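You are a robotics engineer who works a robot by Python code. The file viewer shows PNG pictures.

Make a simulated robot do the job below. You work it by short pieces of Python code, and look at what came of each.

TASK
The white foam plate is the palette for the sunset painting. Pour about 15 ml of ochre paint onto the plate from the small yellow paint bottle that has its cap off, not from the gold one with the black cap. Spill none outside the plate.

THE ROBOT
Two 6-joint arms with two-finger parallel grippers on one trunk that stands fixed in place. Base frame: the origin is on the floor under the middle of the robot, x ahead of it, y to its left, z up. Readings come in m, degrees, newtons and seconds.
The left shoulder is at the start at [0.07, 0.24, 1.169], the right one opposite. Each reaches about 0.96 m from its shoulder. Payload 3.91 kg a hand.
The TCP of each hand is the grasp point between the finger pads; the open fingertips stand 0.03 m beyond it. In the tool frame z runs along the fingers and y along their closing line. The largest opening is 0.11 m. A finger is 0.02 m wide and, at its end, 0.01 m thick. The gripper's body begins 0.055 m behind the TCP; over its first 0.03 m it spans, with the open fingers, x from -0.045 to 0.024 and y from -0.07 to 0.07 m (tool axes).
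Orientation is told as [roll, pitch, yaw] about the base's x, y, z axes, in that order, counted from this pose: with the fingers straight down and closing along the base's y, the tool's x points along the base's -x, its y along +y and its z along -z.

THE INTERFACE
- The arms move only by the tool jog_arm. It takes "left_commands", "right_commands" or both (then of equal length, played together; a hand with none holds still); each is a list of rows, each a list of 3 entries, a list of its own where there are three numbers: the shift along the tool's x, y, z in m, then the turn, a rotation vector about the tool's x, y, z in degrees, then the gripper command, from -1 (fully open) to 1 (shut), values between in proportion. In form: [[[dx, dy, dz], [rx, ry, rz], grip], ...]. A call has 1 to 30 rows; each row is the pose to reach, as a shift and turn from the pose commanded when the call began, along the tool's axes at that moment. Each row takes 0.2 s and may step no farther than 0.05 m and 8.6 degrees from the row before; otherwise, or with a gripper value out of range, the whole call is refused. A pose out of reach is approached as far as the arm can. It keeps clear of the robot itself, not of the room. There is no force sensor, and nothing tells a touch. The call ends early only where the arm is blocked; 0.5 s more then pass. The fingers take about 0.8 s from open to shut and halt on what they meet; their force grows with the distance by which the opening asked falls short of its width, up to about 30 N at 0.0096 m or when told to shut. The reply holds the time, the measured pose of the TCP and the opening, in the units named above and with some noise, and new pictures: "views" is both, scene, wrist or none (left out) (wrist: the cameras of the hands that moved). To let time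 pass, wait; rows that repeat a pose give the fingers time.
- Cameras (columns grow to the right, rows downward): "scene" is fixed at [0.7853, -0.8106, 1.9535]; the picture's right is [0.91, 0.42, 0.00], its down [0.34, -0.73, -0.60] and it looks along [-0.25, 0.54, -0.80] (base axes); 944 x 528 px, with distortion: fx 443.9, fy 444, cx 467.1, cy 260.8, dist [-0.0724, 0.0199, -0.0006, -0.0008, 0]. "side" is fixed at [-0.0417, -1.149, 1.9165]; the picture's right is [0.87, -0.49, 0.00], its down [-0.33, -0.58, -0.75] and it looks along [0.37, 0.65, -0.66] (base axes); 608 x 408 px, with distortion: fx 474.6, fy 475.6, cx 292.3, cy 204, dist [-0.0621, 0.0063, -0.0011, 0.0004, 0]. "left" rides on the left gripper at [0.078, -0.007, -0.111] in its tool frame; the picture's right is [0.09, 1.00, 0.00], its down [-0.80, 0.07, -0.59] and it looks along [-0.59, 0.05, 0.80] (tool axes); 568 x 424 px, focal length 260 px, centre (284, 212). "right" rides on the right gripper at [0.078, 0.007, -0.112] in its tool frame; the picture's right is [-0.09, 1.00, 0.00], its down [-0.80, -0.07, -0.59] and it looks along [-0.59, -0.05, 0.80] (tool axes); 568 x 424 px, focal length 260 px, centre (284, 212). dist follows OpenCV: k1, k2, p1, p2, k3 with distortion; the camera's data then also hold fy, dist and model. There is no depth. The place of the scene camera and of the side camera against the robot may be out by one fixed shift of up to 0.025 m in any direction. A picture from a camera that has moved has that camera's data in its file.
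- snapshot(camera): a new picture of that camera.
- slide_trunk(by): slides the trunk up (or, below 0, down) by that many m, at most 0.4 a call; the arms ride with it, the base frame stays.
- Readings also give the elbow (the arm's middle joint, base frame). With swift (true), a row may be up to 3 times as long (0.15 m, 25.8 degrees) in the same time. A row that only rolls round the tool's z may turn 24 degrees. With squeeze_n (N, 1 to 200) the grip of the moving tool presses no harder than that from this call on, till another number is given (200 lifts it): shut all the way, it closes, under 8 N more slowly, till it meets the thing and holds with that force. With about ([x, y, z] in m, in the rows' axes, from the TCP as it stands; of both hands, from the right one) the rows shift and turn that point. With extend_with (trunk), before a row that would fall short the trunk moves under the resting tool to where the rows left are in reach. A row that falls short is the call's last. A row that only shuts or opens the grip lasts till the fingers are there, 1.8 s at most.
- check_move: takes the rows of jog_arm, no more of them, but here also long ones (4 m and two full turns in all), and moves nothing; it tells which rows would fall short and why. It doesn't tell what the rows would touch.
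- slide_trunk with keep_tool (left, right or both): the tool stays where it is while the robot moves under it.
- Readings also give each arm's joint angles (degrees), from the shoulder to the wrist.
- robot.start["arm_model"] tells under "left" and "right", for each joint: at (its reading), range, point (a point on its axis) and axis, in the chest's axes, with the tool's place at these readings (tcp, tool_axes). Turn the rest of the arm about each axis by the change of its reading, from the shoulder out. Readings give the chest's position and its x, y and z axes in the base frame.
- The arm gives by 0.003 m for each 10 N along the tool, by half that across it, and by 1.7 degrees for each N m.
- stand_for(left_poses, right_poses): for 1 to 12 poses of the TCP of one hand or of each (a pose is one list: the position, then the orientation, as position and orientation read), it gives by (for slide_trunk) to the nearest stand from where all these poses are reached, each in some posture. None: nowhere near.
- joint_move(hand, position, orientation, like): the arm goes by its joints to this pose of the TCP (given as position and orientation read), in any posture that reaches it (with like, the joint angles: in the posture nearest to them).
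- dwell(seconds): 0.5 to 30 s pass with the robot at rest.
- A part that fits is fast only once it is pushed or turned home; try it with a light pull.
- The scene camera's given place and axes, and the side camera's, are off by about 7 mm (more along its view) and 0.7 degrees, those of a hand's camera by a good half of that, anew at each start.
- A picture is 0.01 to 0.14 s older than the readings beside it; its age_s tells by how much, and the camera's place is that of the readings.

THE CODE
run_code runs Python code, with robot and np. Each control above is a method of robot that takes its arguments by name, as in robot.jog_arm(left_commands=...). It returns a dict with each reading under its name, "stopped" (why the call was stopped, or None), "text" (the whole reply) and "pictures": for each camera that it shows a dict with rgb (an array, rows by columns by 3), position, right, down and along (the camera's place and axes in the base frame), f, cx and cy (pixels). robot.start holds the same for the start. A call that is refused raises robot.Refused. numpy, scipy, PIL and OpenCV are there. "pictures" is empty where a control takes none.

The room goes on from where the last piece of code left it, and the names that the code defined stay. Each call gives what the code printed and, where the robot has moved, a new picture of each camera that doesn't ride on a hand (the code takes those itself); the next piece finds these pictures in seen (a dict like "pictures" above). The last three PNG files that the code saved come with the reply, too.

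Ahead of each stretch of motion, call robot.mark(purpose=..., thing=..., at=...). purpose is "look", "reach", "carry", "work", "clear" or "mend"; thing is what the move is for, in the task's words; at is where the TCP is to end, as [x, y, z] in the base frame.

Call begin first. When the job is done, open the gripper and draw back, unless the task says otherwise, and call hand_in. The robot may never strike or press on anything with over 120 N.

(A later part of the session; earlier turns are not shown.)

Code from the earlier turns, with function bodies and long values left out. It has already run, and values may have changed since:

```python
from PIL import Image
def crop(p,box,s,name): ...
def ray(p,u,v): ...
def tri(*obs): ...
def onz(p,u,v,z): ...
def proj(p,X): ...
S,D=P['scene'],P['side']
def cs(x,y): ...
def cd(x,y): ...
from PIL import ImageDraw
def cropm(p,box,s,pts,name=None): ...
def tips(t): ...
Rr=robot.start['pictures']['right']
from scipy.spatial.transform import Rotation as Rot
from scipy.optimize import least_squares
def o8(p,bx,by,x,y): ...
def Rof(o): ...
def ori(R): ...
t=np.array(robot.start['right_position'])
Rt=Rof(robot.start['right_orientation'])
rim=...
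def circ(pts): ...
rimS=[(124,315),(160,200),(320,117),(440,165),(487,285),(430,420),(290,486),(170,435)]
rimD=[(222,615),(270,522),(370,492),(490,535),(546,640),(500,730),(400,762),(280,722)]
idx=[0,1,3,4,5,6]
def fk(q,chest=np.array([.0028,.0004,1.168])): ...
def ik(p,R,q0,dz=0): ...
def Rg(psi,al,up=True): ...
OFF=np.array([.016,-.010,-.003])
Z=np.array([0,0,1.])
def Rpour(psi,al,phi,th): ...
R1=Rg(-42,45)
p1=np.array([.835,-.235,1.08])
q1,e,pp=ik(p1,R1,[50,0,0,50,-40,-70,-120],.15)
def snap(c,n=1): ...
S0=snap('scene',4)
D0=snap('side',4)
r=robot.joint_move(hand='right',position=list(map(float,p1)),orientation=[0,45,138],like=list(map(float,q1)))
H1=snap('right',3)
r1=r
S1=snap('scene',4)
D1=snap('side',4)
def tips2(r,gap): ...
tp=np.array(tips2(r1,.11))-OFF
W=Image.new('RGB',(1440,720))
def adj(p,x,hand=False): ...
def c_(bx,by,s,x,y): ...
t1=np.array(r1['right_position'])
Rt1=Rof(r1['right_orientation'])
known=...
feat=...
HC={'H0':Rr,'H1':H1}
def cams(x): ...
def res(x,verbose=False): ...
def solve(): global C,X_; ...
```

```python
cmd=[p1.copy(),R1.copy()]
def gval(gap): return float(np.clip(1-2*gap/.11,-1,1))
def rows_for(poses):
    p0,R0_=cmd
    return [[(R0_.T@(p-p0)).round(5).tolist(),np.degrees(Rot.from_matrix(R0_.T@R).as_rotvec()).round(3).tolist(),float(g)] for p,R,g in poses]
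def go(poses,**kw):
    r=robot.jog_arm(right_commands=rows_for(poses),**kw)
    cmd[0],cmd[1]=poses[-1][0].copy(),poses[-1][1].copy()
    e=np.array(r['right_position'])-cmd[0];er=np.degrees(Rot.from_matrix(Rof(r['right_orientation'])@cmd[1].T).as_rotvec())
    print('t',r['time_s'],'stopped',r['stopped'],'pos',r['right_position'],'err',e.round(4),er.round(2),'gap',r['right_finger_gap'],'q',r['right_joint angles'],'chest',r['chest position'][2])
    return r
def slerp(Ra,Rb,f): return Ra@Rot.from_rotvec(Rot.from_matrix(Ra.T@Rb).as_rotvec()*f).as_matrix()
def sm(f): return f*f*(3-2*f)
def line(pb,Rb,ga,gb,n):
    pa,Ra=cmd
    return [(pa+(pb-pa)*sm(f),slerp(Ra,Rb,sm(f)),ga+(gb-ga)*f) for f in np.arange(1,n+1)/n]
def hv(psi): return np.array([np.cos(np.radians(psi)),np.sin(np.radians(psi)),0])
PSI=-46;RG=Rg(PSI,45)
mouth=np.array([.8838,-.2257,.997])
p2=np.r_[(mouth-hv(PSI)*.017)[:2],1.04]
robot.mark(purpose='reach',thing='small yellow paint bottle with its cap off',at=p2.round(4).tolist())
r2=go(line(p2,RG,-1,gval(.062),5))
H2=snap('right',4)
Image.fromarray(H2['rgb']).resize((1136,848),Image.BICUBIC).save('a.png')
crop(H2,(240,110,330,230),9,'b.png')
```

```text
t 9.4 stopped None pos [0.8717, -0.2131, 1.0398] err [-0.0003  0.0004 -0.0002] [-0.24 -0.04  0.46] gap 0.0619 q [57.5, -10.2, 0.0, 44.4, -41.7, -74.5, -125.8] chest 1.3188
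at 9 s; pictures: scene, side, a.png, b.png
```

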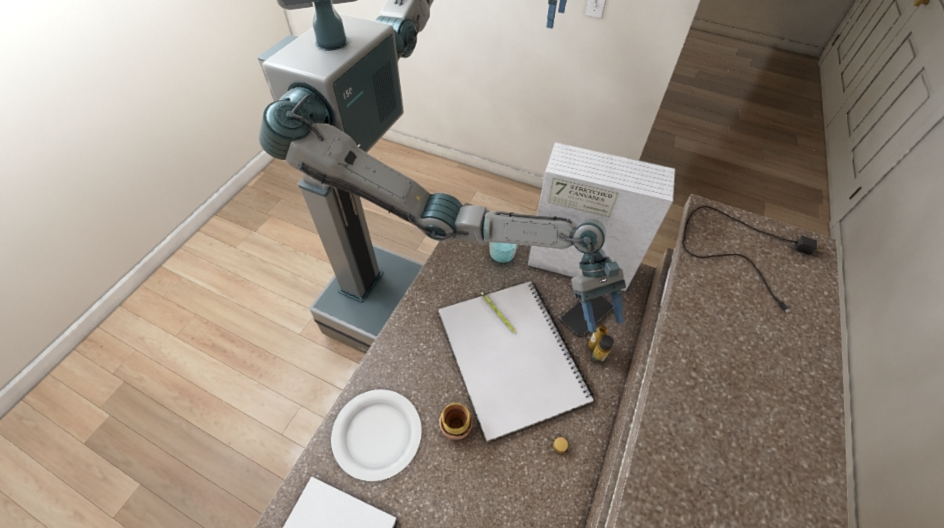

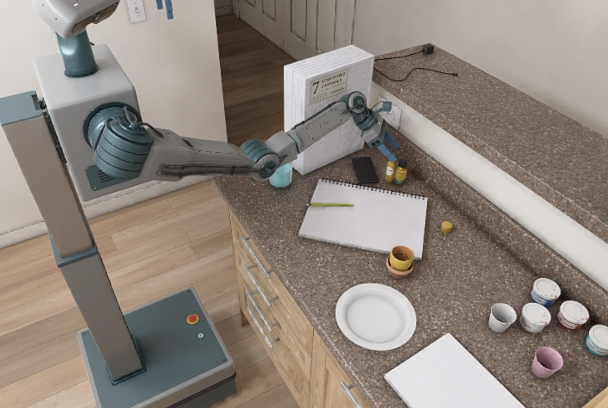

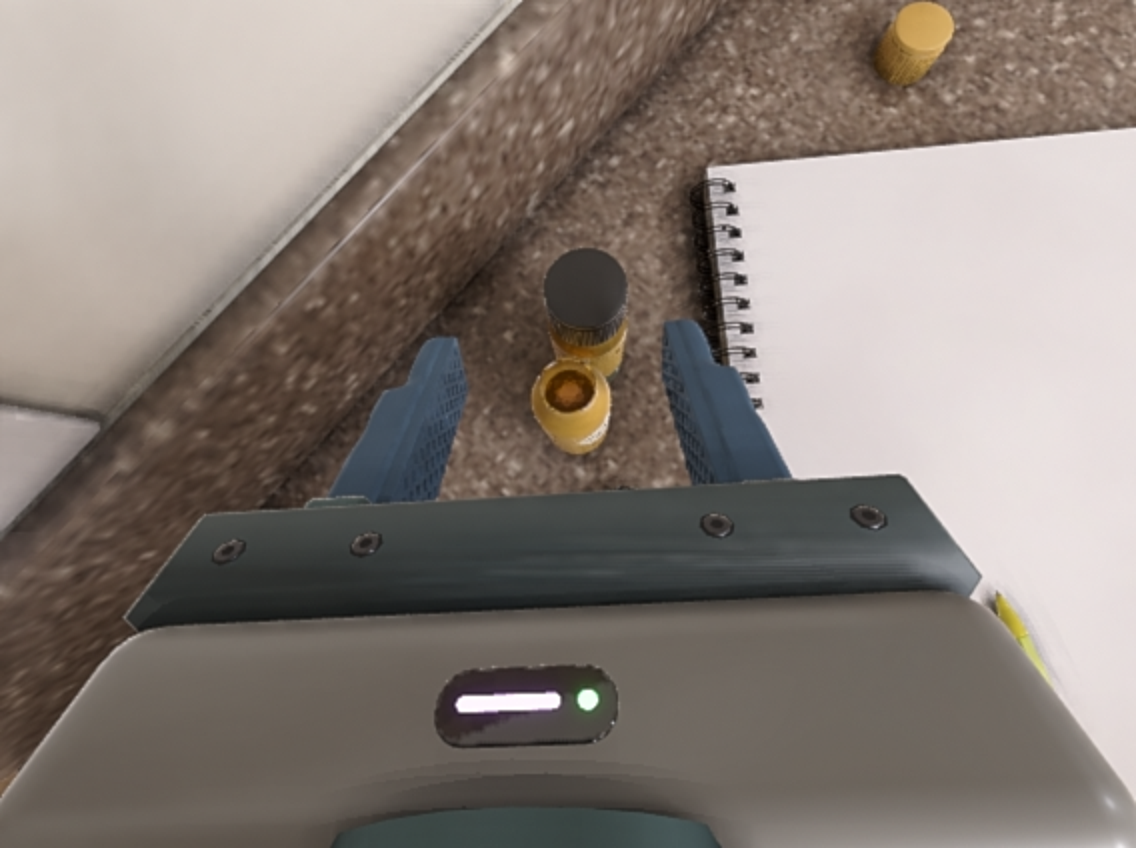

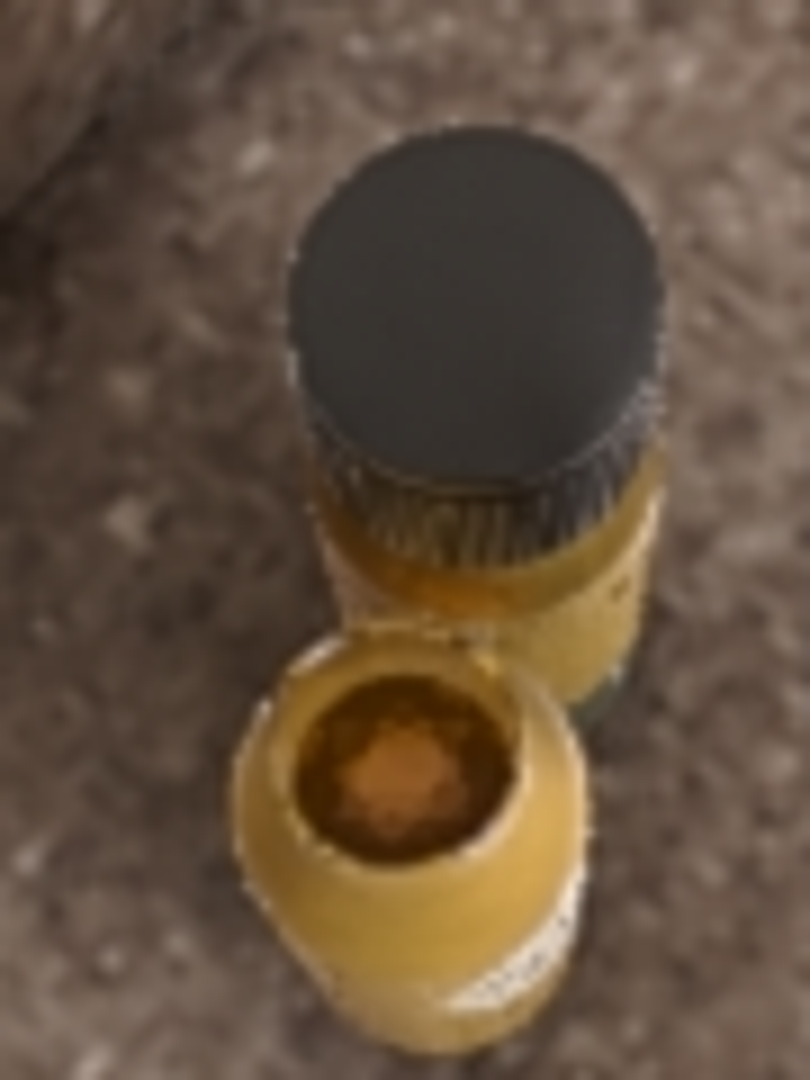

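```python
HC['H2']=H2
feat['mouth'].append(('H2',c_(240,110,9,394,746)))
feat['black'].append(('H2',c_(240,110,9,476,305)))
feat['cap'].append(('H2',c_(0,0,2,923,28)))
feat['pad1'].append(('H2',c_(0,0,2,707,167)))
solve()
mouth=X_[25:28].copy();gold=X_[28:31].copy()
def axis_fit(c,uv,cxy):
    o,d=ray(c,*uv);s=((cxy-o[:2])@d[:2])/(d[:2]@d[:2]);X=o+s*d;return X
print('spot',axis_fit(C['H1'],c_(215,130,10,290,640),mouth[:2]),axis_fit(C['H2'],c_(240,110,9,398,778),mouth[:2]))
def ring(c,z,r,n=48): a=np.linspace(0,2*np.pi,n);return np.c_[c[0]+r*np.cos(a),c[1]+r*np.sin(a),np.full(n,z)]
def overlay(p,box,s,rings,name=None):
    im=Image.fromarray(p['rgb']).crop(box); im=im.resize((im.width*s,im.height*s),Image.BICUBIC);d=ImageDraw.Draw(im)
    for rg in rings:
        uv=(proj(p,rg)+.5-np.array(box[:2]))*s;d.line([tuple(x) for x in uv],fill=(0,255,255),width=1)
    if name: im.save(name)
    return im
zt=mouth[2]
rings=[ring(mouth,zt,.0102),ring(mouth,zt-.010,.0093),ring(mouth,zt-.022,.015),ring(mouth,.906,.015),ring(gold,gold[2],.0142),ring(gold,.906,.0165),ring(gold,.975,.0165)]
W=Image.new('RGB',(1610,1080));W.paste(overlay(C['H1'],(215,130,295,230),10,rings),(0,0));W.paste(overlay(C['H2'],(240,110,330,230),9,rings),(800,0));W.save('a.png')
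C['S']['rgb']=S0['rgb'];C['D']['rgb']=D0['rgb']
W=Image.new('RGB',(1600,900));W.paste(overlay(C['S'],(580,320,620,365),20,rings),(0,0));W.paste(overlay(C['D'],(375,148,415,193),20,rings),(800,0));W.save('b.png')
```

```text
S [-1.  -1.5]
D [-0.5 -0.5]
S [-0.2 -0.1]
D [-0.3  0.3]
S [-0.3 -0. ]
D [-0.1  0.2]
S [ 0.1 -0.2]
S [0.3 0.1]
D [1.  0.1]
D [ 0.2 -0. ]
H0 [ 0.3 -0.8]
H0 [1.1 0.5]
H0 [-0.1 -0.2]
H0 [-0.4  1.3]
mouth [ 0.8836 -0.2255  0.9966] [[0.0, 0.1], [-0.2, -0.1], [0.1, 0.2], [-0.1, -0.2]]
black [ 0.9004 -0.2551  1.0037] [[-0.3, 0.1], [-0.4, 0.1], [-0.1, 0.7], [-0.1, -0.6]]
cap [ 0.8813 -0.4995  0.9273] [[-0.2, 0.1], [0.2, -0.1], [-0.3, 1.0], [0.2, -0.7]]
pad1 [ 0.9197 -0.371   0.9223] [[-0.2, 0.1], [-0.3, -0.1], [0.1, 0.1], [-0.2, -0.2]]
pad2 [ 0.7305 -0.5591  0.921 ] [[0.4, 0.0], [-0.2, 0.3], [0.1, -0.0]]
pad3 [ 0.4814 -0.3066  0.9216] [[0.0, -0.0], [0.0, 0.0]]
pad4 [ 0.6698 -0.1176  0.9214] [[0.0, -0.1], [0.1, 0.1]]
can [ 0.4238 -0.7864  0.9104] [[1.9, -0.2], [-0.7, 0.7], [-0.5, 0.3]]
can2 [ 0.6255 -0.7785  0.92  ] [[-0.0, 0.1], [-0.1, -0.1]]
plate [ 0.5009 -0.6506  0.9279  0.1003] hand [ 0.0017 -0.0002 -0.0012  0.0009 -0.0021 -0.0061] shift [ 0.0117 -0.0023 -0.0106] 22.7919623241186
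spot [ 0.8836 -0.2257  0.9888] [ 0.8838 -0.2251  0.9845]
at 9 s; pictures: a.png, b.png
```

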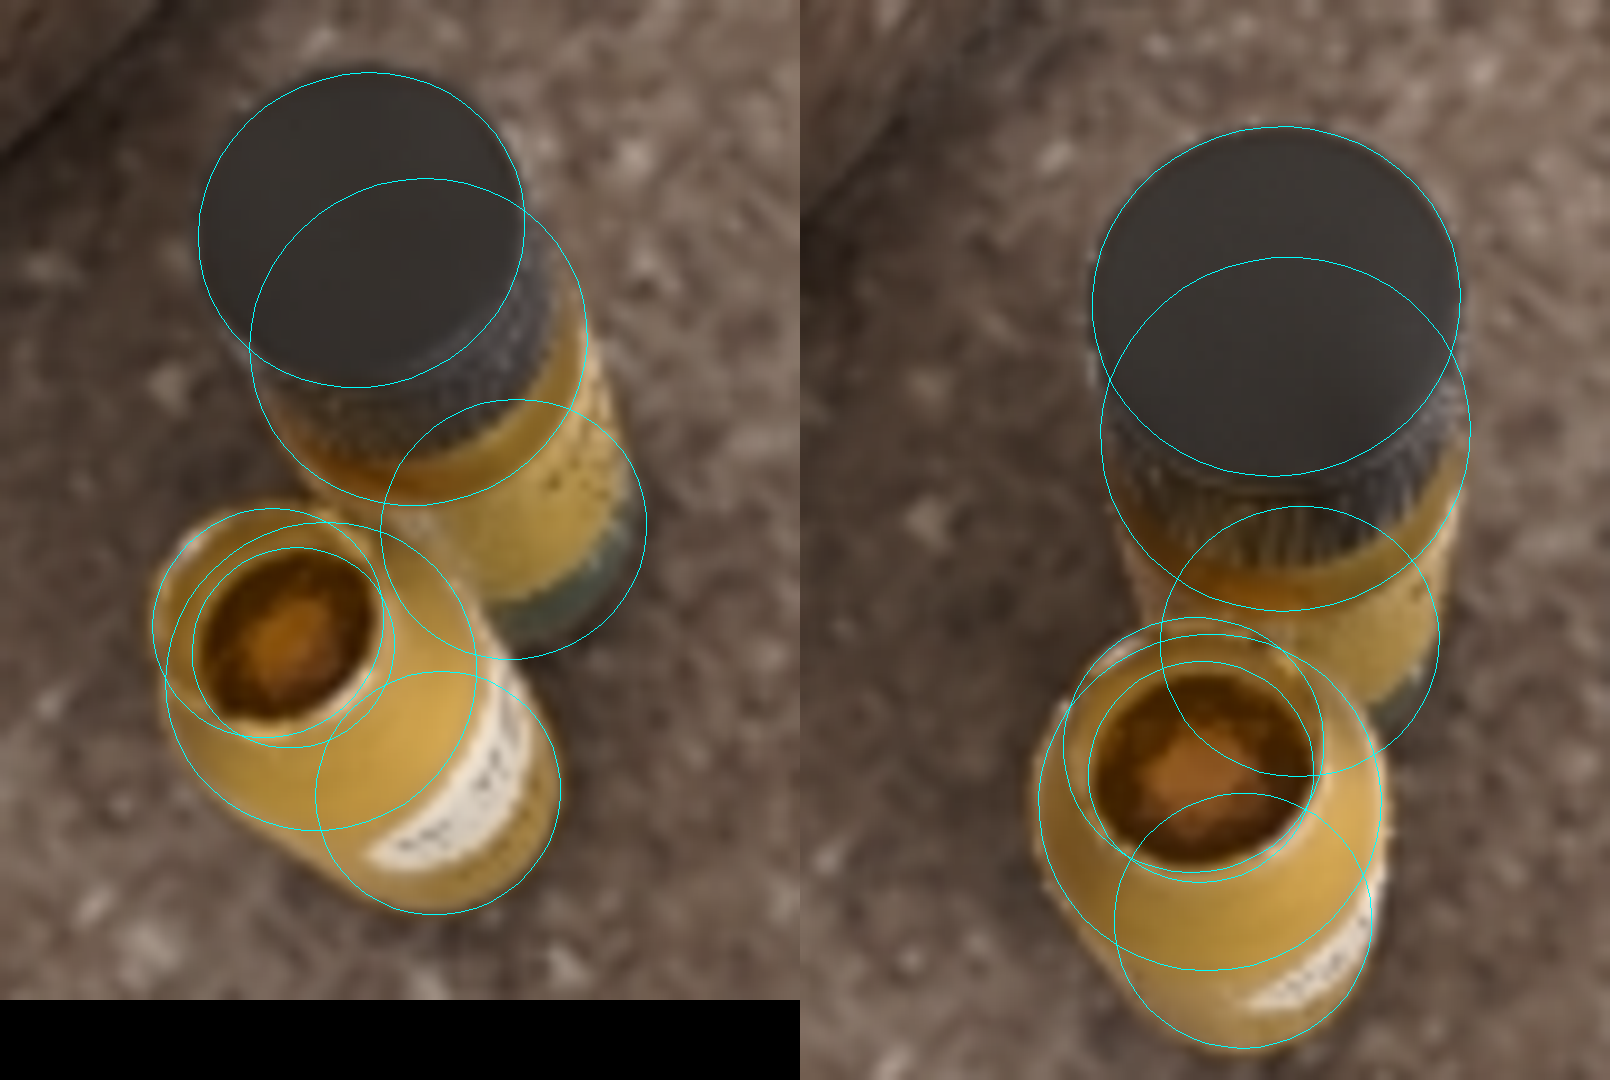

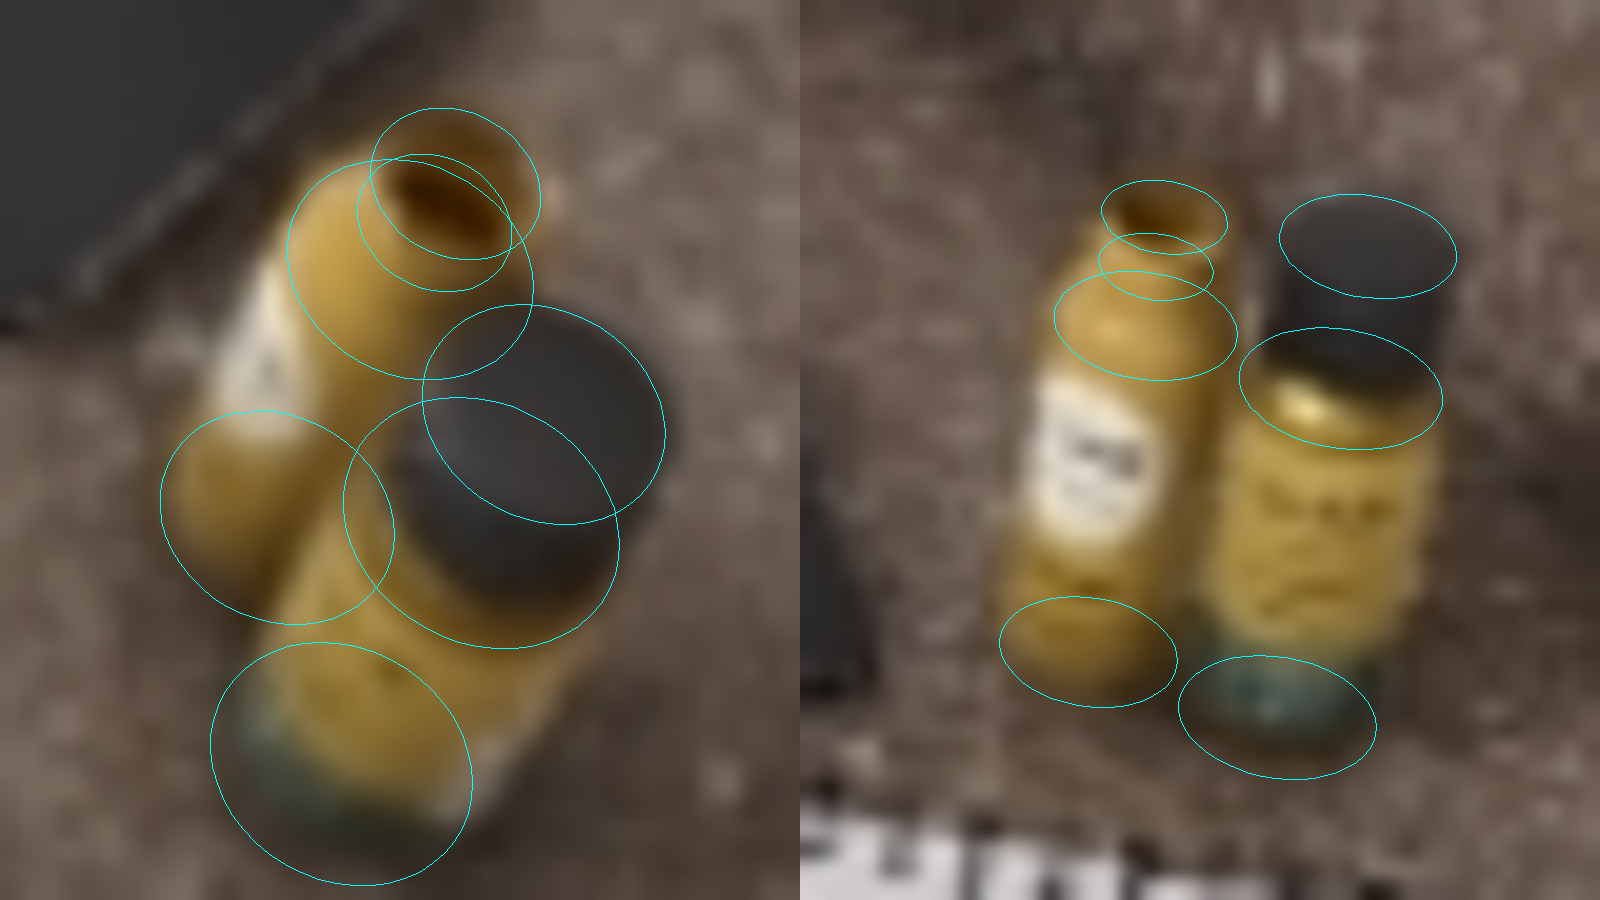

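```python
pg=np.r_[(mouth-hv(PSI)*.017)[:2],.962]
robot.mark(purpose='reach',thing='small yellow paint bottle with its cap off',at=pg.round(4).tolist())
r3=go(line(pg,RG,gval(.062),gval(.05),6))
H3=snap('right',4);HC['H3']=H3;C=cams(X_)
Image.fromarray(H3['rgb']).resize((1136,848),Image.BICUBIC).save('a.png')
overlay(C['H3'],(210,40,360,240),6,[ring(mouth,zt,.0102),ring(mouth,zt-.022,.016),ring(mouth,.908,.015),ring(gold,gold[2],.0142)],'b.png')
```

```text
t 11.8 stopped None pos [0.8711, -0.2131, 0.9631] err [-0.0007  0.0001  0.0011] [0.02 0.12 0.03] gap 0.0498 q [56.7, -9.6, 0.0, 33.7, -44.0, -66.2, -117.7] chest 1.3188
at 12 s; pictures: scene, side, a.png, b.png
```

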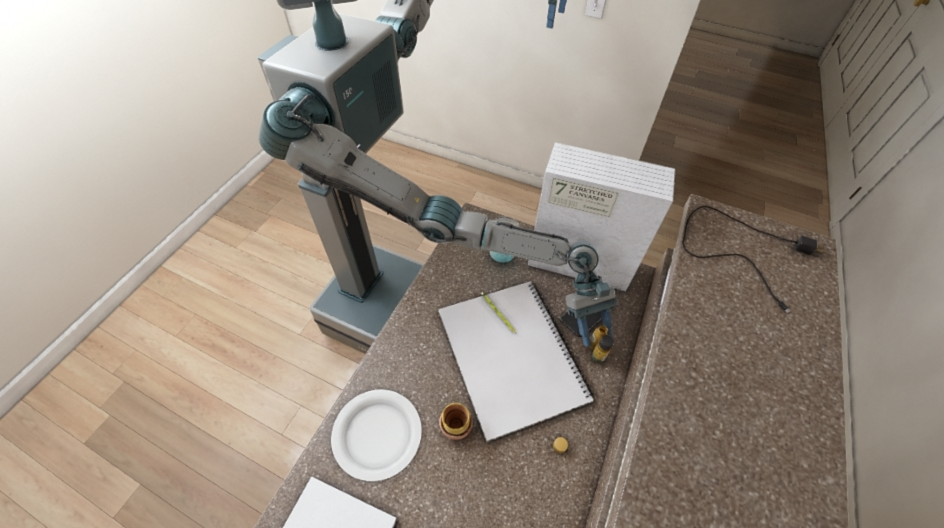

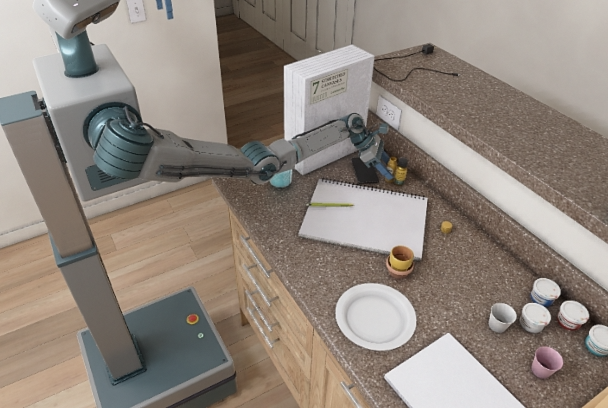

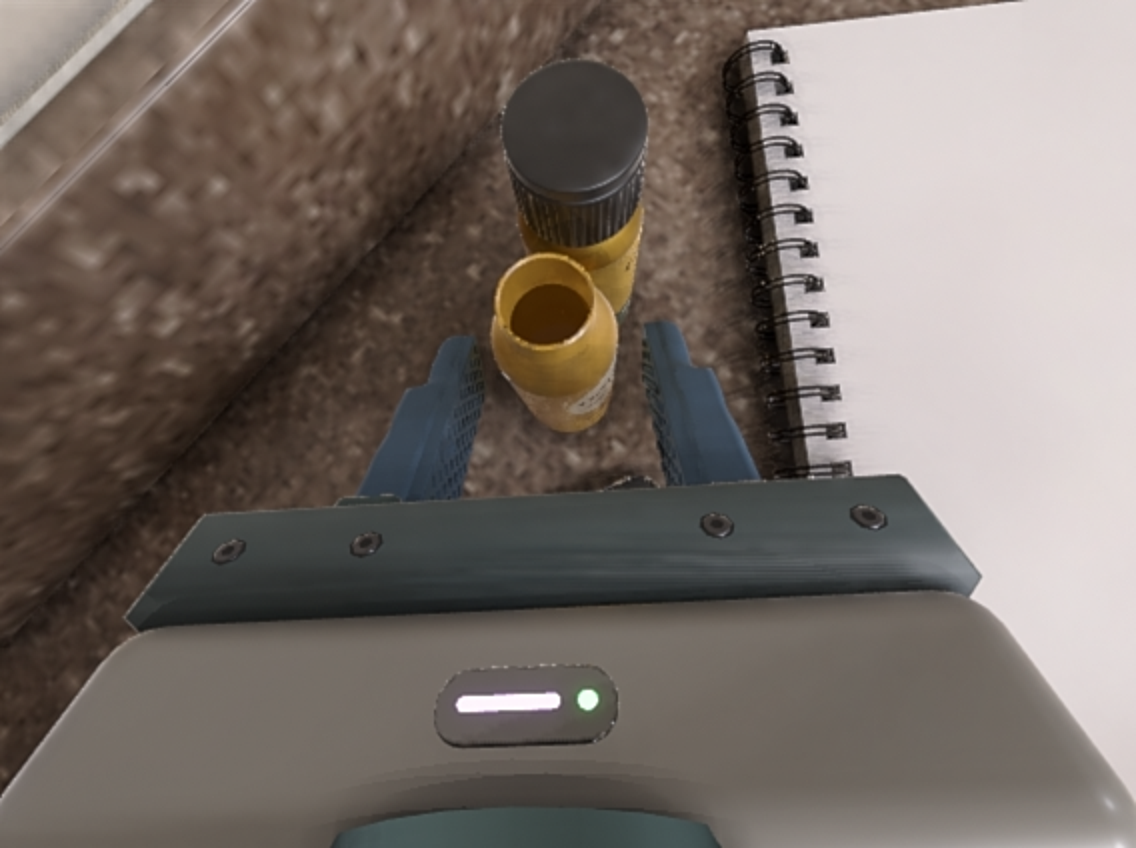

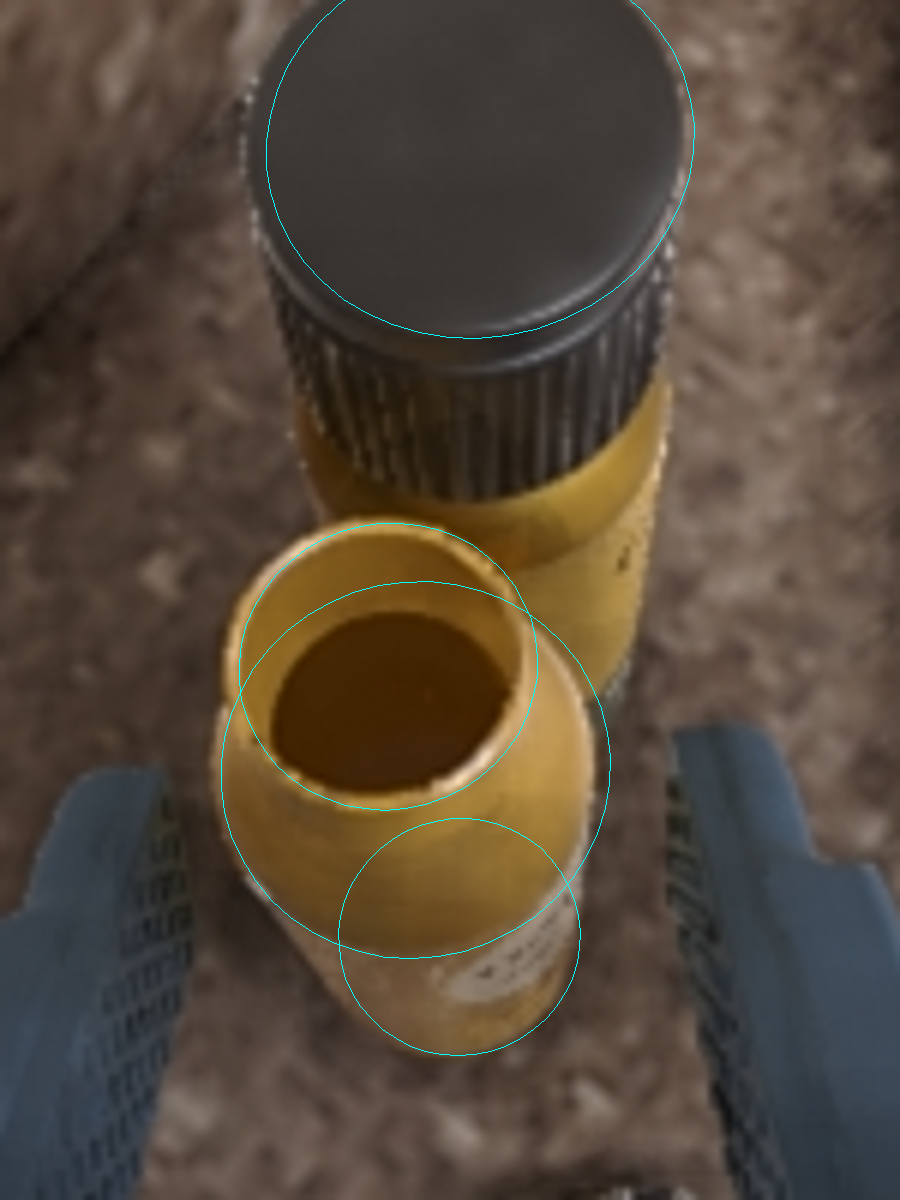

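```python
r4=go([(pg,RG,1.0)],squeeze_n=14)
H4=snap('right',4);HC['H4']=H4;C=cams(X_)
overlay(C['H4'],(210,40,360,240),6,[],'b.png')
print(r4['text'])
```

```text
t 13.4 stopped None pos [0.8715, -0.2128, 0.9632] err [-0.0003  0.0004  0.0012] [-0.03  0.17 -0.04] gap 0.0298 q [56.9, -9.7, 0.0, 33.5, -44.1, -66.1, -117.5] chest 1.3188
time_s: 13.4
left_position: [0.4411, 0.6201, 1.3132]
left_orientation: [0.0, 0.1, 0.0]
left_finger_gap: 0.1099
left_joint angles: [4.9, 112.3, 0.0, 93.4, 112.5, -93.5, 3.2]
left_elbow: [0.078, 0.6189, 1.475]
right_position: [0.8715, -0.2128, 0.9632]
right_orientation: [0.2, 44.9, 134.1]
right_finger_gap: 0.0298
right_joint angles: [56.9, -9.7, 0.0, 33.5, -44.1, -66.1, -117.5]
right_elbow: [0.4187, -0.1706, 1.1147]
right joints allow a turn about the tool's z of: [290.0, -50.0]
trunk travel left (down, up): [-0.814, 0.126]
chest position: [0.0051, 0.0026, 1.3188]
chest axes: [[1.0, 0.0, -0.0032], [0.0, 1.0, -0.0019], [0.0032, 0.0019, 1.0]]
at 13 s; pictures: scene, side, b.png
```

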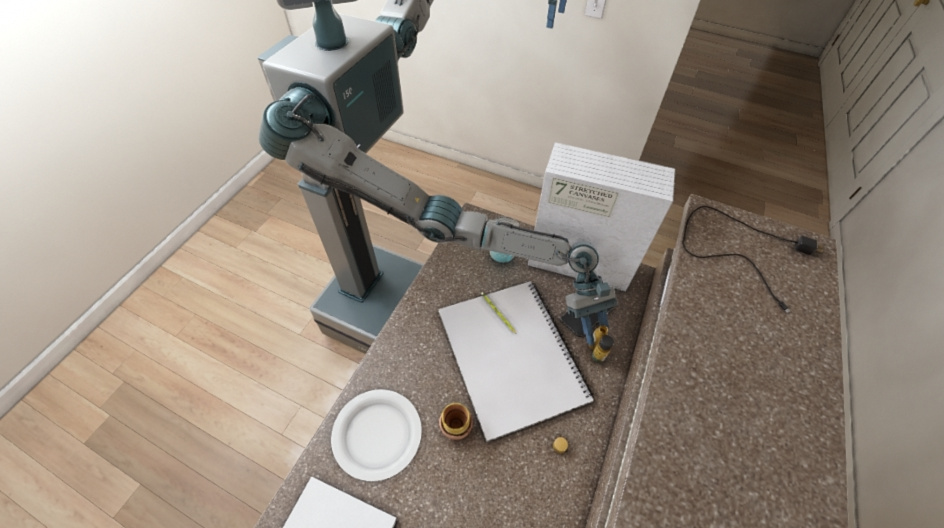

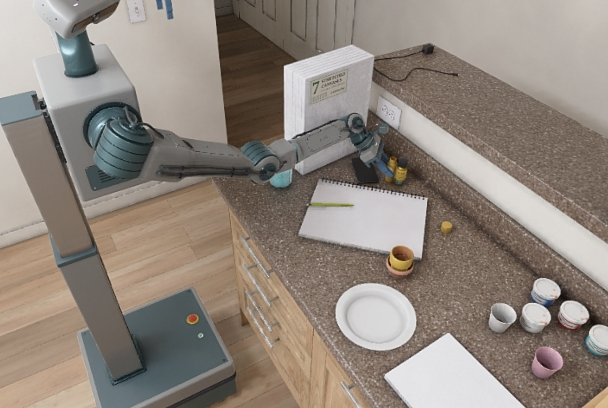

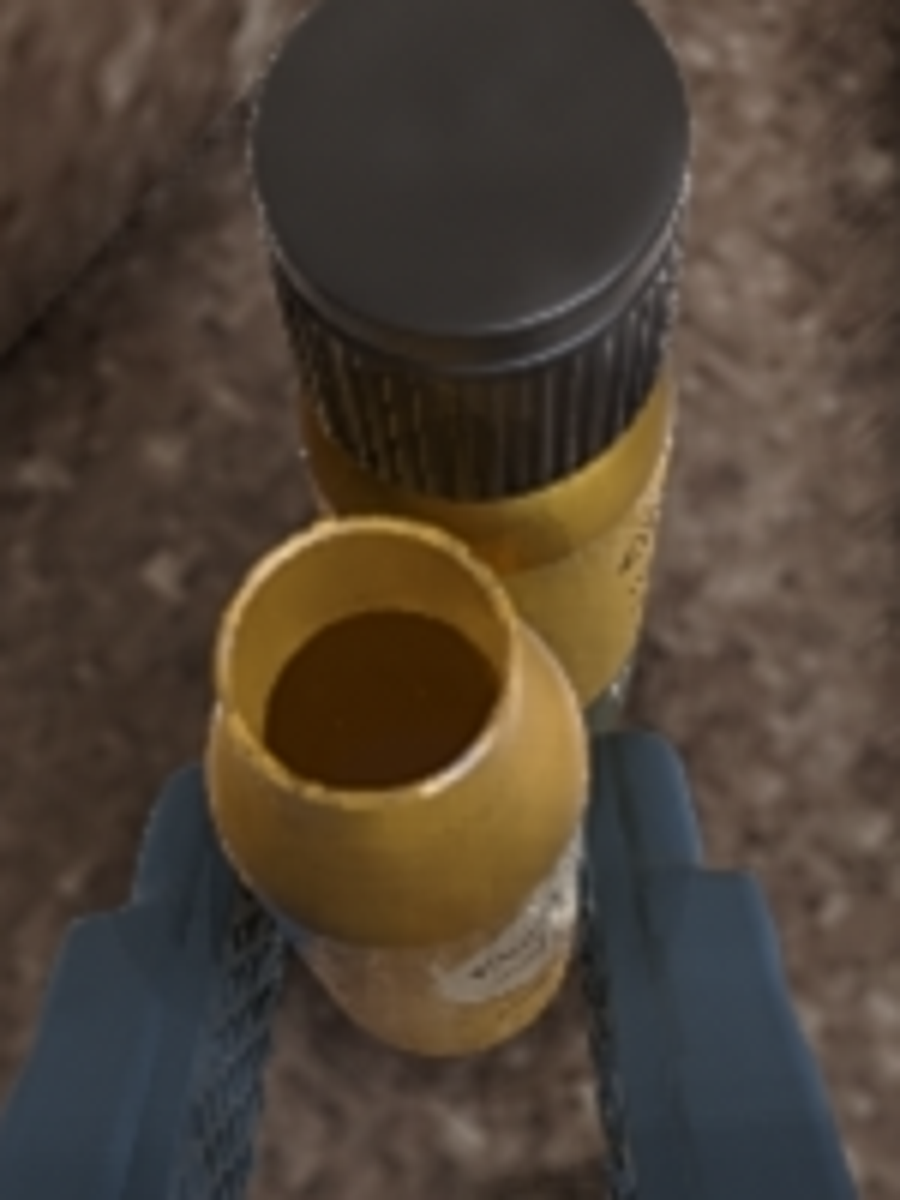

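```python
feat['mouth'].append(('H3',c_(210,40,6,380,664)))
feat['pad1'].append(('H3',c_(0,0,2,749,30)))
solve();mouth=X_[25:28].copy();zt=mouth[2]
# ring fits in H3
def fitring(c,pts,z=None,cxy=None):
    def f(x):
        cc=x[:2] if cxy is None else cxy; zz=z if z is not None else x[0]
        return [np.linalg.norm(onz(c,*uv,zz)[:2]-cc)-x[-1] for uv in pts]
    s=least_squares(f,[mouth[0],mouth[1],.01] if cxy is None else [zt-.01,.01],diff_step=1e-3,x_scale=.01);return s.x,np.std(s.fun)
k=lambda L:[c_(210,40,6,*p) for p in L]
outer=k([(227,670),(250,585),(310,532),(385,517),(460,535),(515,590),(534,660),(505,750),(440,800),(370,811),(300,793)])
inner=k([(241,670),(262,595),(315,547),(385,533),(452,549),(502,598),(520,660),(492,742),(435,786),(370,795),(305,780)])
mo=fitring(C['H3'],outer,z=zt);mi=fitring(C['H3'],inner,z=zt);print(mo,mi)
neck=k([(272,725),(285,675),(325,632),(390,612),(450,624),(490,655),(510,688)])
print('neck base',fitring(C['H3'],neck,cxy=mi[0][:2]))
cx=mi[0][:2]
rings=[ring(cx,zt,mo[0][2]),ring(cx,zt-.022,.0155),ring(cx,.910,.0150),ring(cx,zt-.013,.0093)]
overlay(C['H3'],(230,110,330,230),10,rings,'a.png')
W=Image.new('RGB',(1610,1080));W.paste(overlay(C['H1'],(215,130,295,230),10,rings),(0,0));W.paste(overlay(C['H2'],(240,110,330,230),9,rings),(800,0));W.save('b.png')
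print(onz(C['S'],*cs(270,510)[1:],.915),tri((C['S'],*cs(398,95)[1:]),(C['D'],*cd(18,248)[1:])),tri((C['S'],528.5,265),(C['D'],303,174.5)),tri((C['S'],625.5,290.5),(C['D'],363.3,147.5)))
```

```text
S [-0.8 -1.5]
D [-0.4 -0.6]
S [-0.1 -0.1]
D [-0.3  0.3]
S [-0.3 -0. ]
D [-0.   0.3]
S [ 0.1 -0.2]
S [0.2 0.1]
D [0.9 0. ]
D [ 0.1 -0. ]
H0 [ 0.2 -0.8]
H0 [1.  0.5]
H0 [-0.2 -0.3]
H0 [-0.4  1.2]
mouth [ 0.8838 -0.2254  0.9964] [[0.0, 0.1], [-0.2, -0.2], [-0.0, 0.3], [-0.4, -0.2], [0.2, -0.0]]
black [ 0.9004 -0.2551  1.0036] [[-0.3, 0.1], [-0.4, 0.1], [-0.0, 0.7], [-0.1, -0.7]]
cap [ 0.8815 -0.4996  0.9268] [[-0.2, 0.1], [0.2, -0.0], [-0.3, 1.0], [0.1, -0.7]]
pad1 [ 0.9201 -0.371   0.9222] [[-0.1, 0.1], [-0.3, -0.2], [-0.0, 0.0], [-0.3, -0.4], [0.2, 0.2]]
pad2 [ 0.7307 -0.5591  0.9202] [[0.5, 0.0], [-0.2, 0.3], [0.1, 0.0]]
pad3 [ 0.4812 -0.3067  0.9214] [[0.0, -0.0], [0.0, 0.0]]
pad4 [ 0.6698 -0.1175  0.9212] [[0.0, -0.1], [0.1, 0.1]]
can [ 0.4233 -0.7871  0.9106] [[1.8, -0.2], [-0.8, 0.7], [-0.5, 0.3]]
can2 [ 0.6253 -0.779   0.92  ] [[-0.0, 0.1], [-0.1, -0.1]]
plate [ 0.5006 -0.6511  0.928   0.1003] hand [ 0.0021 -0.0001 -0.0011  0.0015 -0.0044 -0.0058] shift [ 0.0113 -0.0025 -0.0097] 23.592220438491143
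(array([ 0.884 , -0.2254,  0.0106]), np.float64(8.526726352518785e-05)) (array([ 0.884 , -0.2253,  0.0095]), np.float64(7.402068495172526e-05))
neck base (array([0.9845, 0.0091]), np.float64(0.00024726542681043187))
[ 0.8431 -0.2205  0.915 ] (array([ 0.8379, -0.0692,  0.9186]), [0.0008, 0.0008]) (array([ 0.6437, -0.0588,  0.9082]), [0.0004, 0.0004]) (array([ 0.9208, -0.0266,  0.9072]), [0.0011, 0.0011])
at 13 s; pictures: a.png, b.png
```

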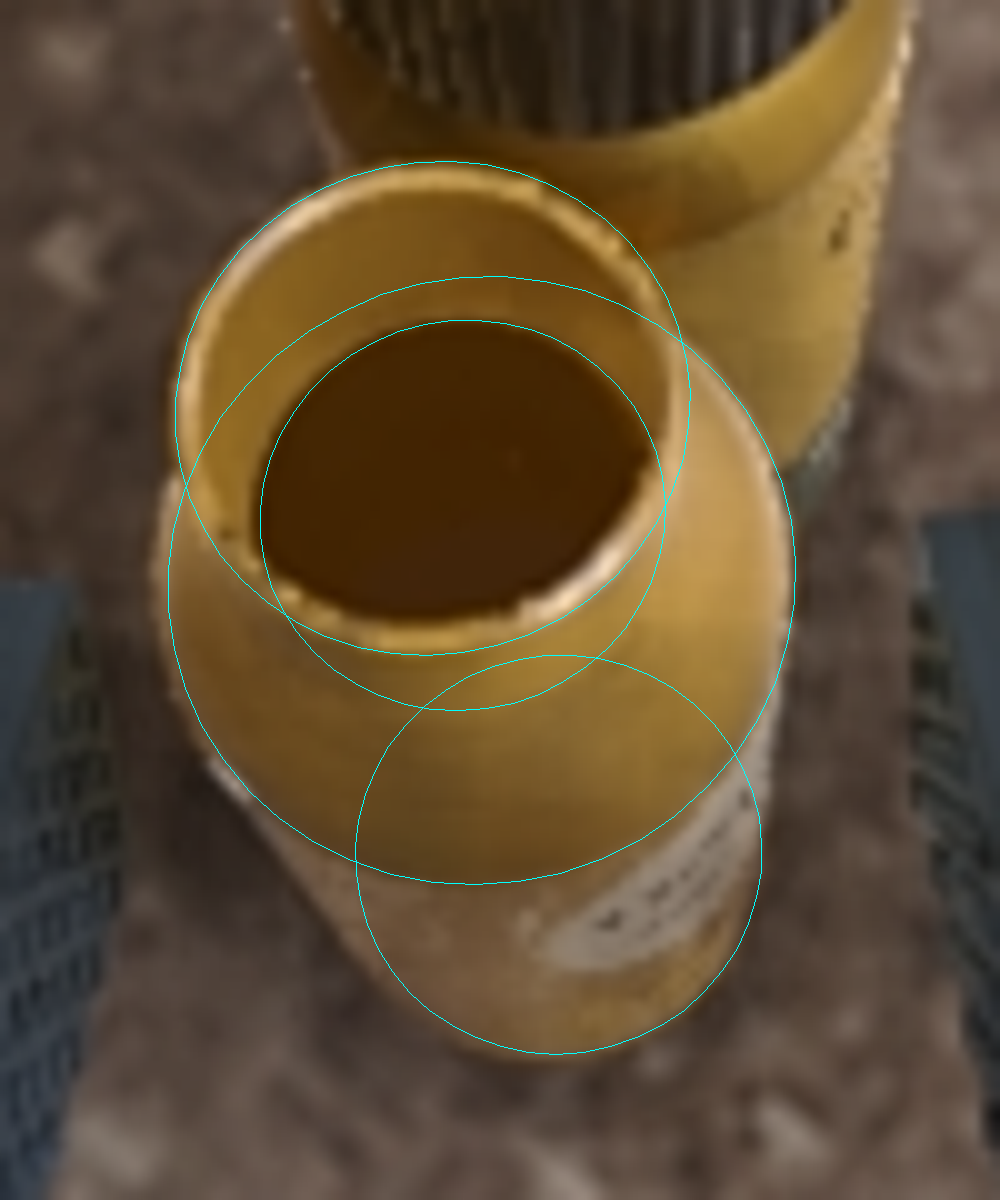

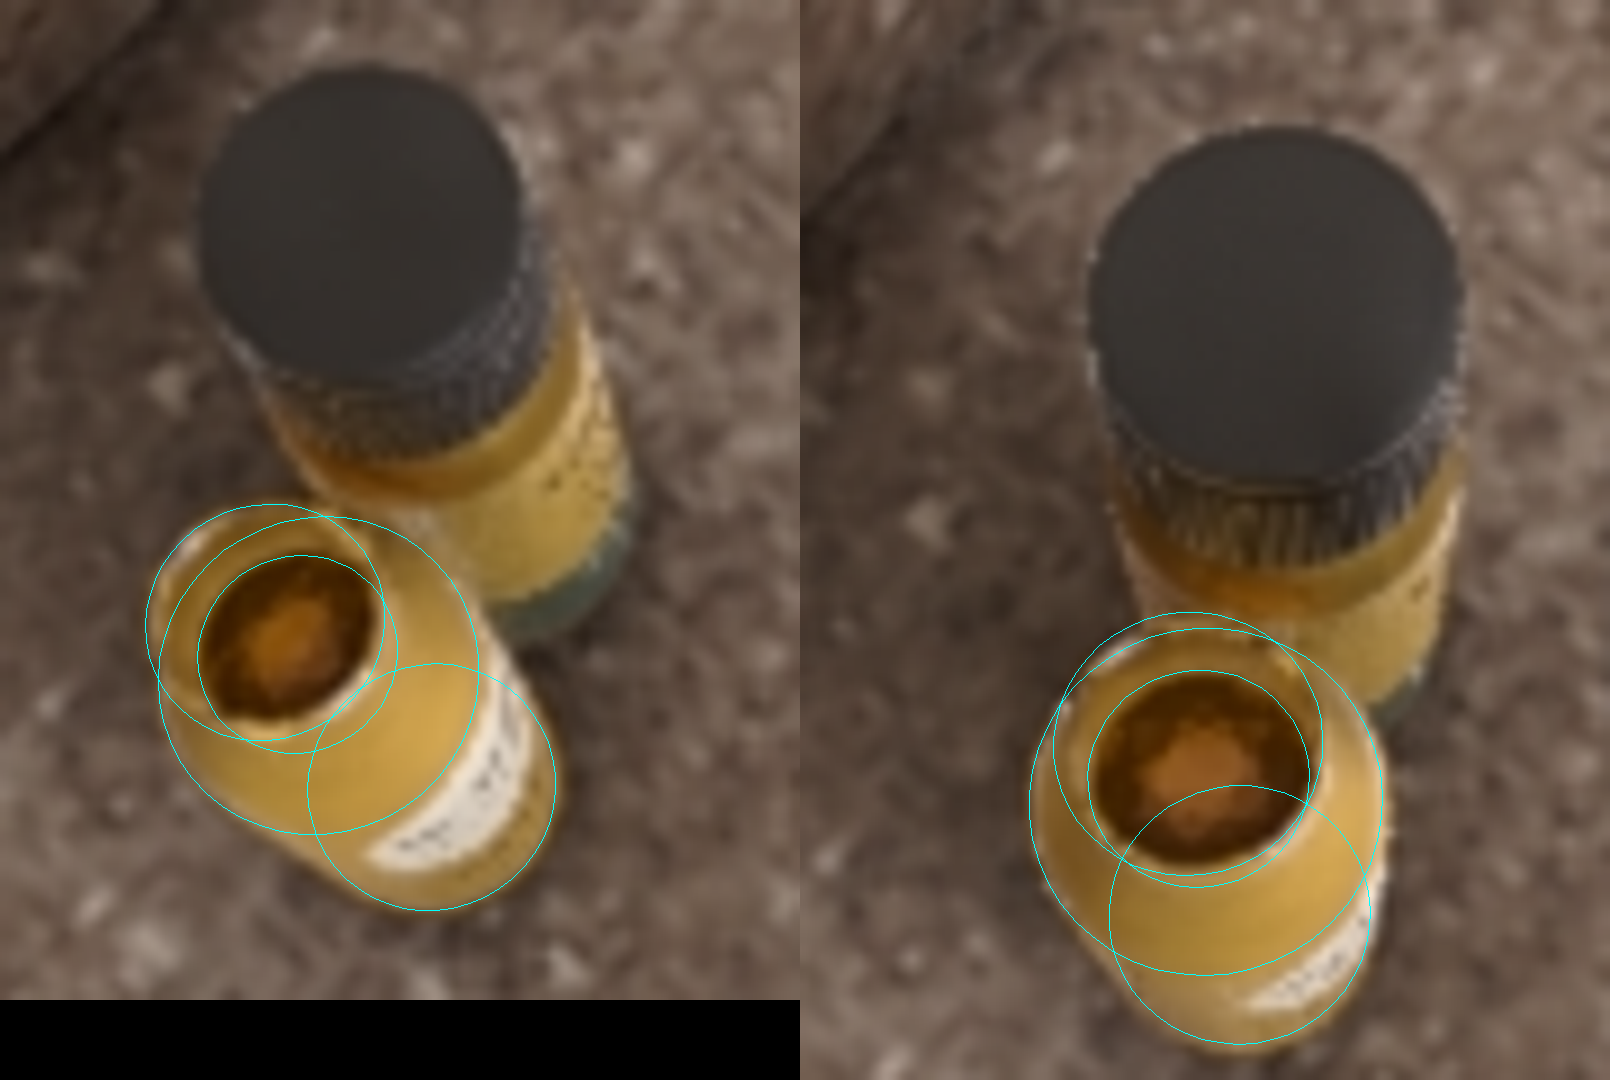

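```python
def mkvol(R=14.5,rn=9.5,H=88,nk=13,sh=9,base=2):
    z=np.arange(base,H,.25)+.125;r=np.interp(z,[0,H-nk-sh,H-nk,H],[R,R,rn,rn])
    def V(th,head=0):
        t=np.radians(th)
        x0=rn-(head+(H-z)*np.cos(t))/max(np.sin(t),1e-6)
        u=np.clip(x0/r,-1,1);return float((r*r*(np.arccos(u)-u*np.sqrt(1-u*u))).sum()*.25/1000)
    return V
V=mkvol()
print([(th,round(V(th),1),round(V(th,2),1)) for th in (1,30,40,50,55,60,63,66,69,72,75,78,81,84,87,90)])
pgm=np.array(r4['right_position']);Rgm=Rof(r4['right_orientation'])
m_t=Rgm.T@(np.r_[cx,zt]-pgm);b_t=Rgm.T@Z;print(m_t,b_t)
PLC=np.array([.5006,-.6511])
body=[np.array([x,y,z]) for x in(-.045,.024) for y in(-.075,.075) for z in(-.055,-.09,-.11)]+[np.array([x,y,z]) for x in(-.01,.01) for y in(-.028,.028) for z in(.03,)]+[np.array([x,y,-.05]) for x in(-.012,.012) for y in(-.04,.04)]+[np.array([.078,.007,-.112])+.025*np.array(d) for d in np.r_[np.eye(3),-np.eye(3)]]
def pourpose(psi,phi,th,lip):
    R,s=Rpour(psi,45,phi,th);t_=np.radians(th)
    low=s*np.cos(t_)-Z*np.sin(t_)
    return lip-low*.0095-R@m_t,R
def lowest(psi,phi,th):
    p,R=pourpose(psi,phi,th,np.zeros(3));t_=np.radians(th)
    return min((p+R@x)[2] for x in body),-(.088*np.cos(t_)+.006*np.sin(t_))
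for psi,phi in[(-55,-40),(-50,-40),(-45,-40),(-50,-50),(-45,-50),(-40,-50),(-40,-60),(-55,-30)]:
    q=np.array([-10,60,0,100,10,-70,-100.]);print(psi,phi)
    for th in(0,15,30,45,60,70,80,90,105):
        lb,lo=lowest(psi,phi,th);zl=.928+.015-min(lb,lo)
        p,R=pourpose(psi,phi,th,np.r_[PLC,zl]);q,e,pp=ik(p,R,q,.15)
        if th in(30,45,60,80,105):print('  ',th,round(zl,3),round(lb,3),q[idx].round(0),round(e,3),pp[5].round(2),pp[3].round(2))
```

```text
[(1, 50.0, 50.1), (30, 48.5, 49.1), (40, 47.8, 48.5), (50, 46.2, 47.4), (55, 44.9, 46.4), (60, 43.1, 44.9), (63, 41.8, 43.8), (66, 40.0, 42.4), (69, 37.8, 40.5), (72, 34.9, 38.1), (75, 30.8, 34.7), (78, 25.7, 30.0), (81, 20.2, 24.6), (84, 14.8, 19.0), (87, 9.7, 13.6), (90, 5.1, 8.6)]
[ 0.0359 -0.0002 -0.011 ] [ 0.7059  0.0025 -0.7083]
-55 -40
   30 1.022 -0.056 [-23.  90. 104.  63. -47. -90.] 0.006 [ 0.42 -0.58  1.17] [ 0.09 -0.65  1.31]
   45 1.009 -0.048 [ -23.   90.   97.   88.  -41. -107.] 0.012 [ 0.42 -0.62  1.17] [ 0.09 -0.65  1.31]
   60 0.992 -0.038 [ -26.   90.   90.  120.  -38. -130.] 0.009 [ 0.41 -0.67  1.15] [ 0.09 -0.65  1.31]
   80 0.968 -0.025 [ -16.   77.   80.  132.  -54. -141.] 0.0 [ 0.4  -0.72  1.11] [ 0.06 -0.64  1.22]
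   105 0.957 -0.014 [  -3.   65.   63.  141.  -77. -141.] 0.0 [ 0.39 -0.77  1.05] [ 0.08 -0.61  1.14]
-50 -40
   30 1.022 -0.056 [-23.  90. 103.  66. -46. -98.] 0.011 [ 0.42 -0.59  1.17] [ 0.09 -0.65  1.31]
   45 1.009 -0.048 [ -23.   90.   96.   94.  -41. -117.] 0.014 [ 0.42 -0.63  1.17] [ 0.09 -0.65  1.31]
   60 0.992 -0.038 [ -26.   90.   89.  124.  -41. -138.] 0.007 [ 0.41 -0.68  1.15] [ 0.09 -0.65  1.31]
   80 0.968 -0.025 [ -12.   74.   77.  128.  -62. -142.] 0.0 [ 0.4  -0.73  1.11] [ 0.07 -0.63  1.2 ]
   105 0.957 -0.014 [   2.   63.   60.  136.  -85. -141.] 0.0 [ 0.4  -0.78  1.05] [ 0.1  -0.6   1.13]
-45 -40
   30 1.022 -0.056 [ -23.   90.  102.   70.  -45. -106.] 0.016 [ 0.42 -0.6   1.17] [ 0.09 -0.65  1.31]
   45 1.009 -0.048 [ -23.   90.   94.   99.  -42. -126.] 0.015 [ 0.42 -0.64  1.17] [ 0.09 -0.65  1.31]
   60 0.992 -0.038 [ -26.   90.   87.  127.  -44. -145.] 0.004 [ 0.41 -0.69  1.15] [ 0.09 -0.65  1.31]
   80 0.968 -0.025 [  -7.   71.   75.  124.  -70. -145.] 0.0 [ 0.41 -0.74  1.11] [ 0.07 -0.63  1.19]
   105 0.957 -0.014 [   8.   61.   55.  130.  -92. -142.] 0.0 [ 0.41 -0.79  1.05] [ 0.12 -0.6   1.12]
-50 -50
   30 1.022 -0.058 [-25.  90. 104.  59. -41. -90.] 0.015 [ 0.41 -0.58  1.16] [ 0.09 -0.65  1.31]
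   45 1.009 -0.05 [ -26.   90.   97.   88.  -33. -110.] 0.022 [ 0.41 -0.63  1.15] [ 0.09 -0.65  1.31]
   60 0.992 -0.04 [ -30.   90.   90.  130.  -29. -143.] 0.019 [ 0.4  -0.67  1.13] [ 0.09 -0.65  1.31]
   80 0.97 -0.027 [ -32.   86.   83.  164.  -39. -167.] 0.0 [ 0.37 -0.71  1.09] [ 0.07 -0.65  1.29]
   105 0.971 -0.028 [ -15.   70.   71.  160.  -62. -156.] 0.0 [ 0.36 -0.75  1.05] [ 0.05 -0.63  1.18]
-45 -50
   30 1.022 -0.058 [-25.  90. 102.  64. -40. -99.] 0.02 [ 0.41 -0.59  1.16] [ 0.09 -0.65  1.31]
   45 1.009 -0.05 [ -26.   90.   95.   97.  -33. -123.] 0.024 [ 0.41 -0.64  1.15] [ 0.09 -0.65  1.31]
   60 0.992 -0.04 [ -30.   90.   88.  135.  -33. -152.] 0.017 [ 0.4  -0.68  1.13] [ 0.09 -0.65  1.31]
   80 0.97 -0.027 [ -24.   80.   81.  150.  -47. -160.] 0.0 [ 0.38 -0.72  1.09] [ 0.06 -0.64  1.25]
   105 0.971 -0.028 [ -10.   68.   67.  153.  -70. -153.] 0.0 [ 0.37 -0.77  1.05] [ 0.06 -0.62  1.16]
-40 -50
   30 1.022 -0.058 [ -25.   90.  101.   70.  -38. -109.] 0.025 [ 0.41 -0.6   1.16] [ 0.09 -0.65  1.31]
   45 1.009 -0.05 [ -26.   90.   93.  105.  -35. -135.] 0.025 [ 0.41 -0.65  1.15] [ 0.09 -0.65  1.31]
   60 0.992 -0.04 [ -30.   90.   87.  139.  -37. -159.] 0.014 [ 0.4  -0.69  1.13] [ 0.09 -0.65  1.31]
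   80 0.97 -0.027 [ -18.   76.   78.  142.  -56. -159.] 0.0 [ 0.38 -0.73  1.09] [ 0.06 -0.64  1.22]
   105 0.971 -0.028 [  -4.   65.   63.  147.  -78. -152.] 0.0 [ 0.38 -0.78  1.05] [ 0.08 -0.61  1.15]
-40 -60
   30 1.022 -0.06 [ -27.   90.  102.   61.  -33. -100.] 0.028 [ 0.41 -0.6   1.15] [ 0.09 -0.65  1.31]
   45 1.009 -0.053 [ -29.   90.   94.  102.  -24. -132.] 0.032 [ 0.4  -0.64  1.13] [ 0.09 -0.65  1.31]
   60 0.992 -0.042 [ -33.   89.   88.  152.  -26. -172.] 0.023 [ 0.39 -0.68  1.11] [ 0.08 -0.65  1.3 ]
   80 0.974 -0.031 [ -25.   79.   81.  158.  -42. -172.] 0.011 [ 0.37 -0.72  1.07] [ 0.05 -0.64  1.24]
   105 0.984 -0.041 [ -14.   68.   70.  164.  -62. -166.] 0.012 [ 0.36 -0.75  1.04] [ 0.05 -0.62  1.17]
-55 -30
   30 1.022 -0.054 [-22.  90. 103.  67. -51. -96.] 0.001 [ 0.42 -0.59  1.18] [ 0.09 -0.65  1.31]
   45 1.009 -0.045 [ -21.   90.   96.   92.  -48. -112.] 0.002 [ 0.42 -0.63  1.18] [ 0.09 -0.65  1.31]
   60 0.992 -0.036 [ -12.   80.   88.  104.  -61. -124.] 0.0 [ 0.43 -0.67  1.16] [ 0.08 -0.64  1.24]
   80 0.965 -0.022 [   0.   68.   73.  112.  -78. -132.] 0.0 [ 0.43 -0.73  1.12] [ 0.09 -0.62  1.17]
   105 0.948 -0.005 [  14.   58.   52.  120. -100. -135.] 0.0 [ 0.44 -0.79  1.06] [ 0.14 -0.59  1.11]
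at 13 s; pictures: none, as the robot has not moved
```

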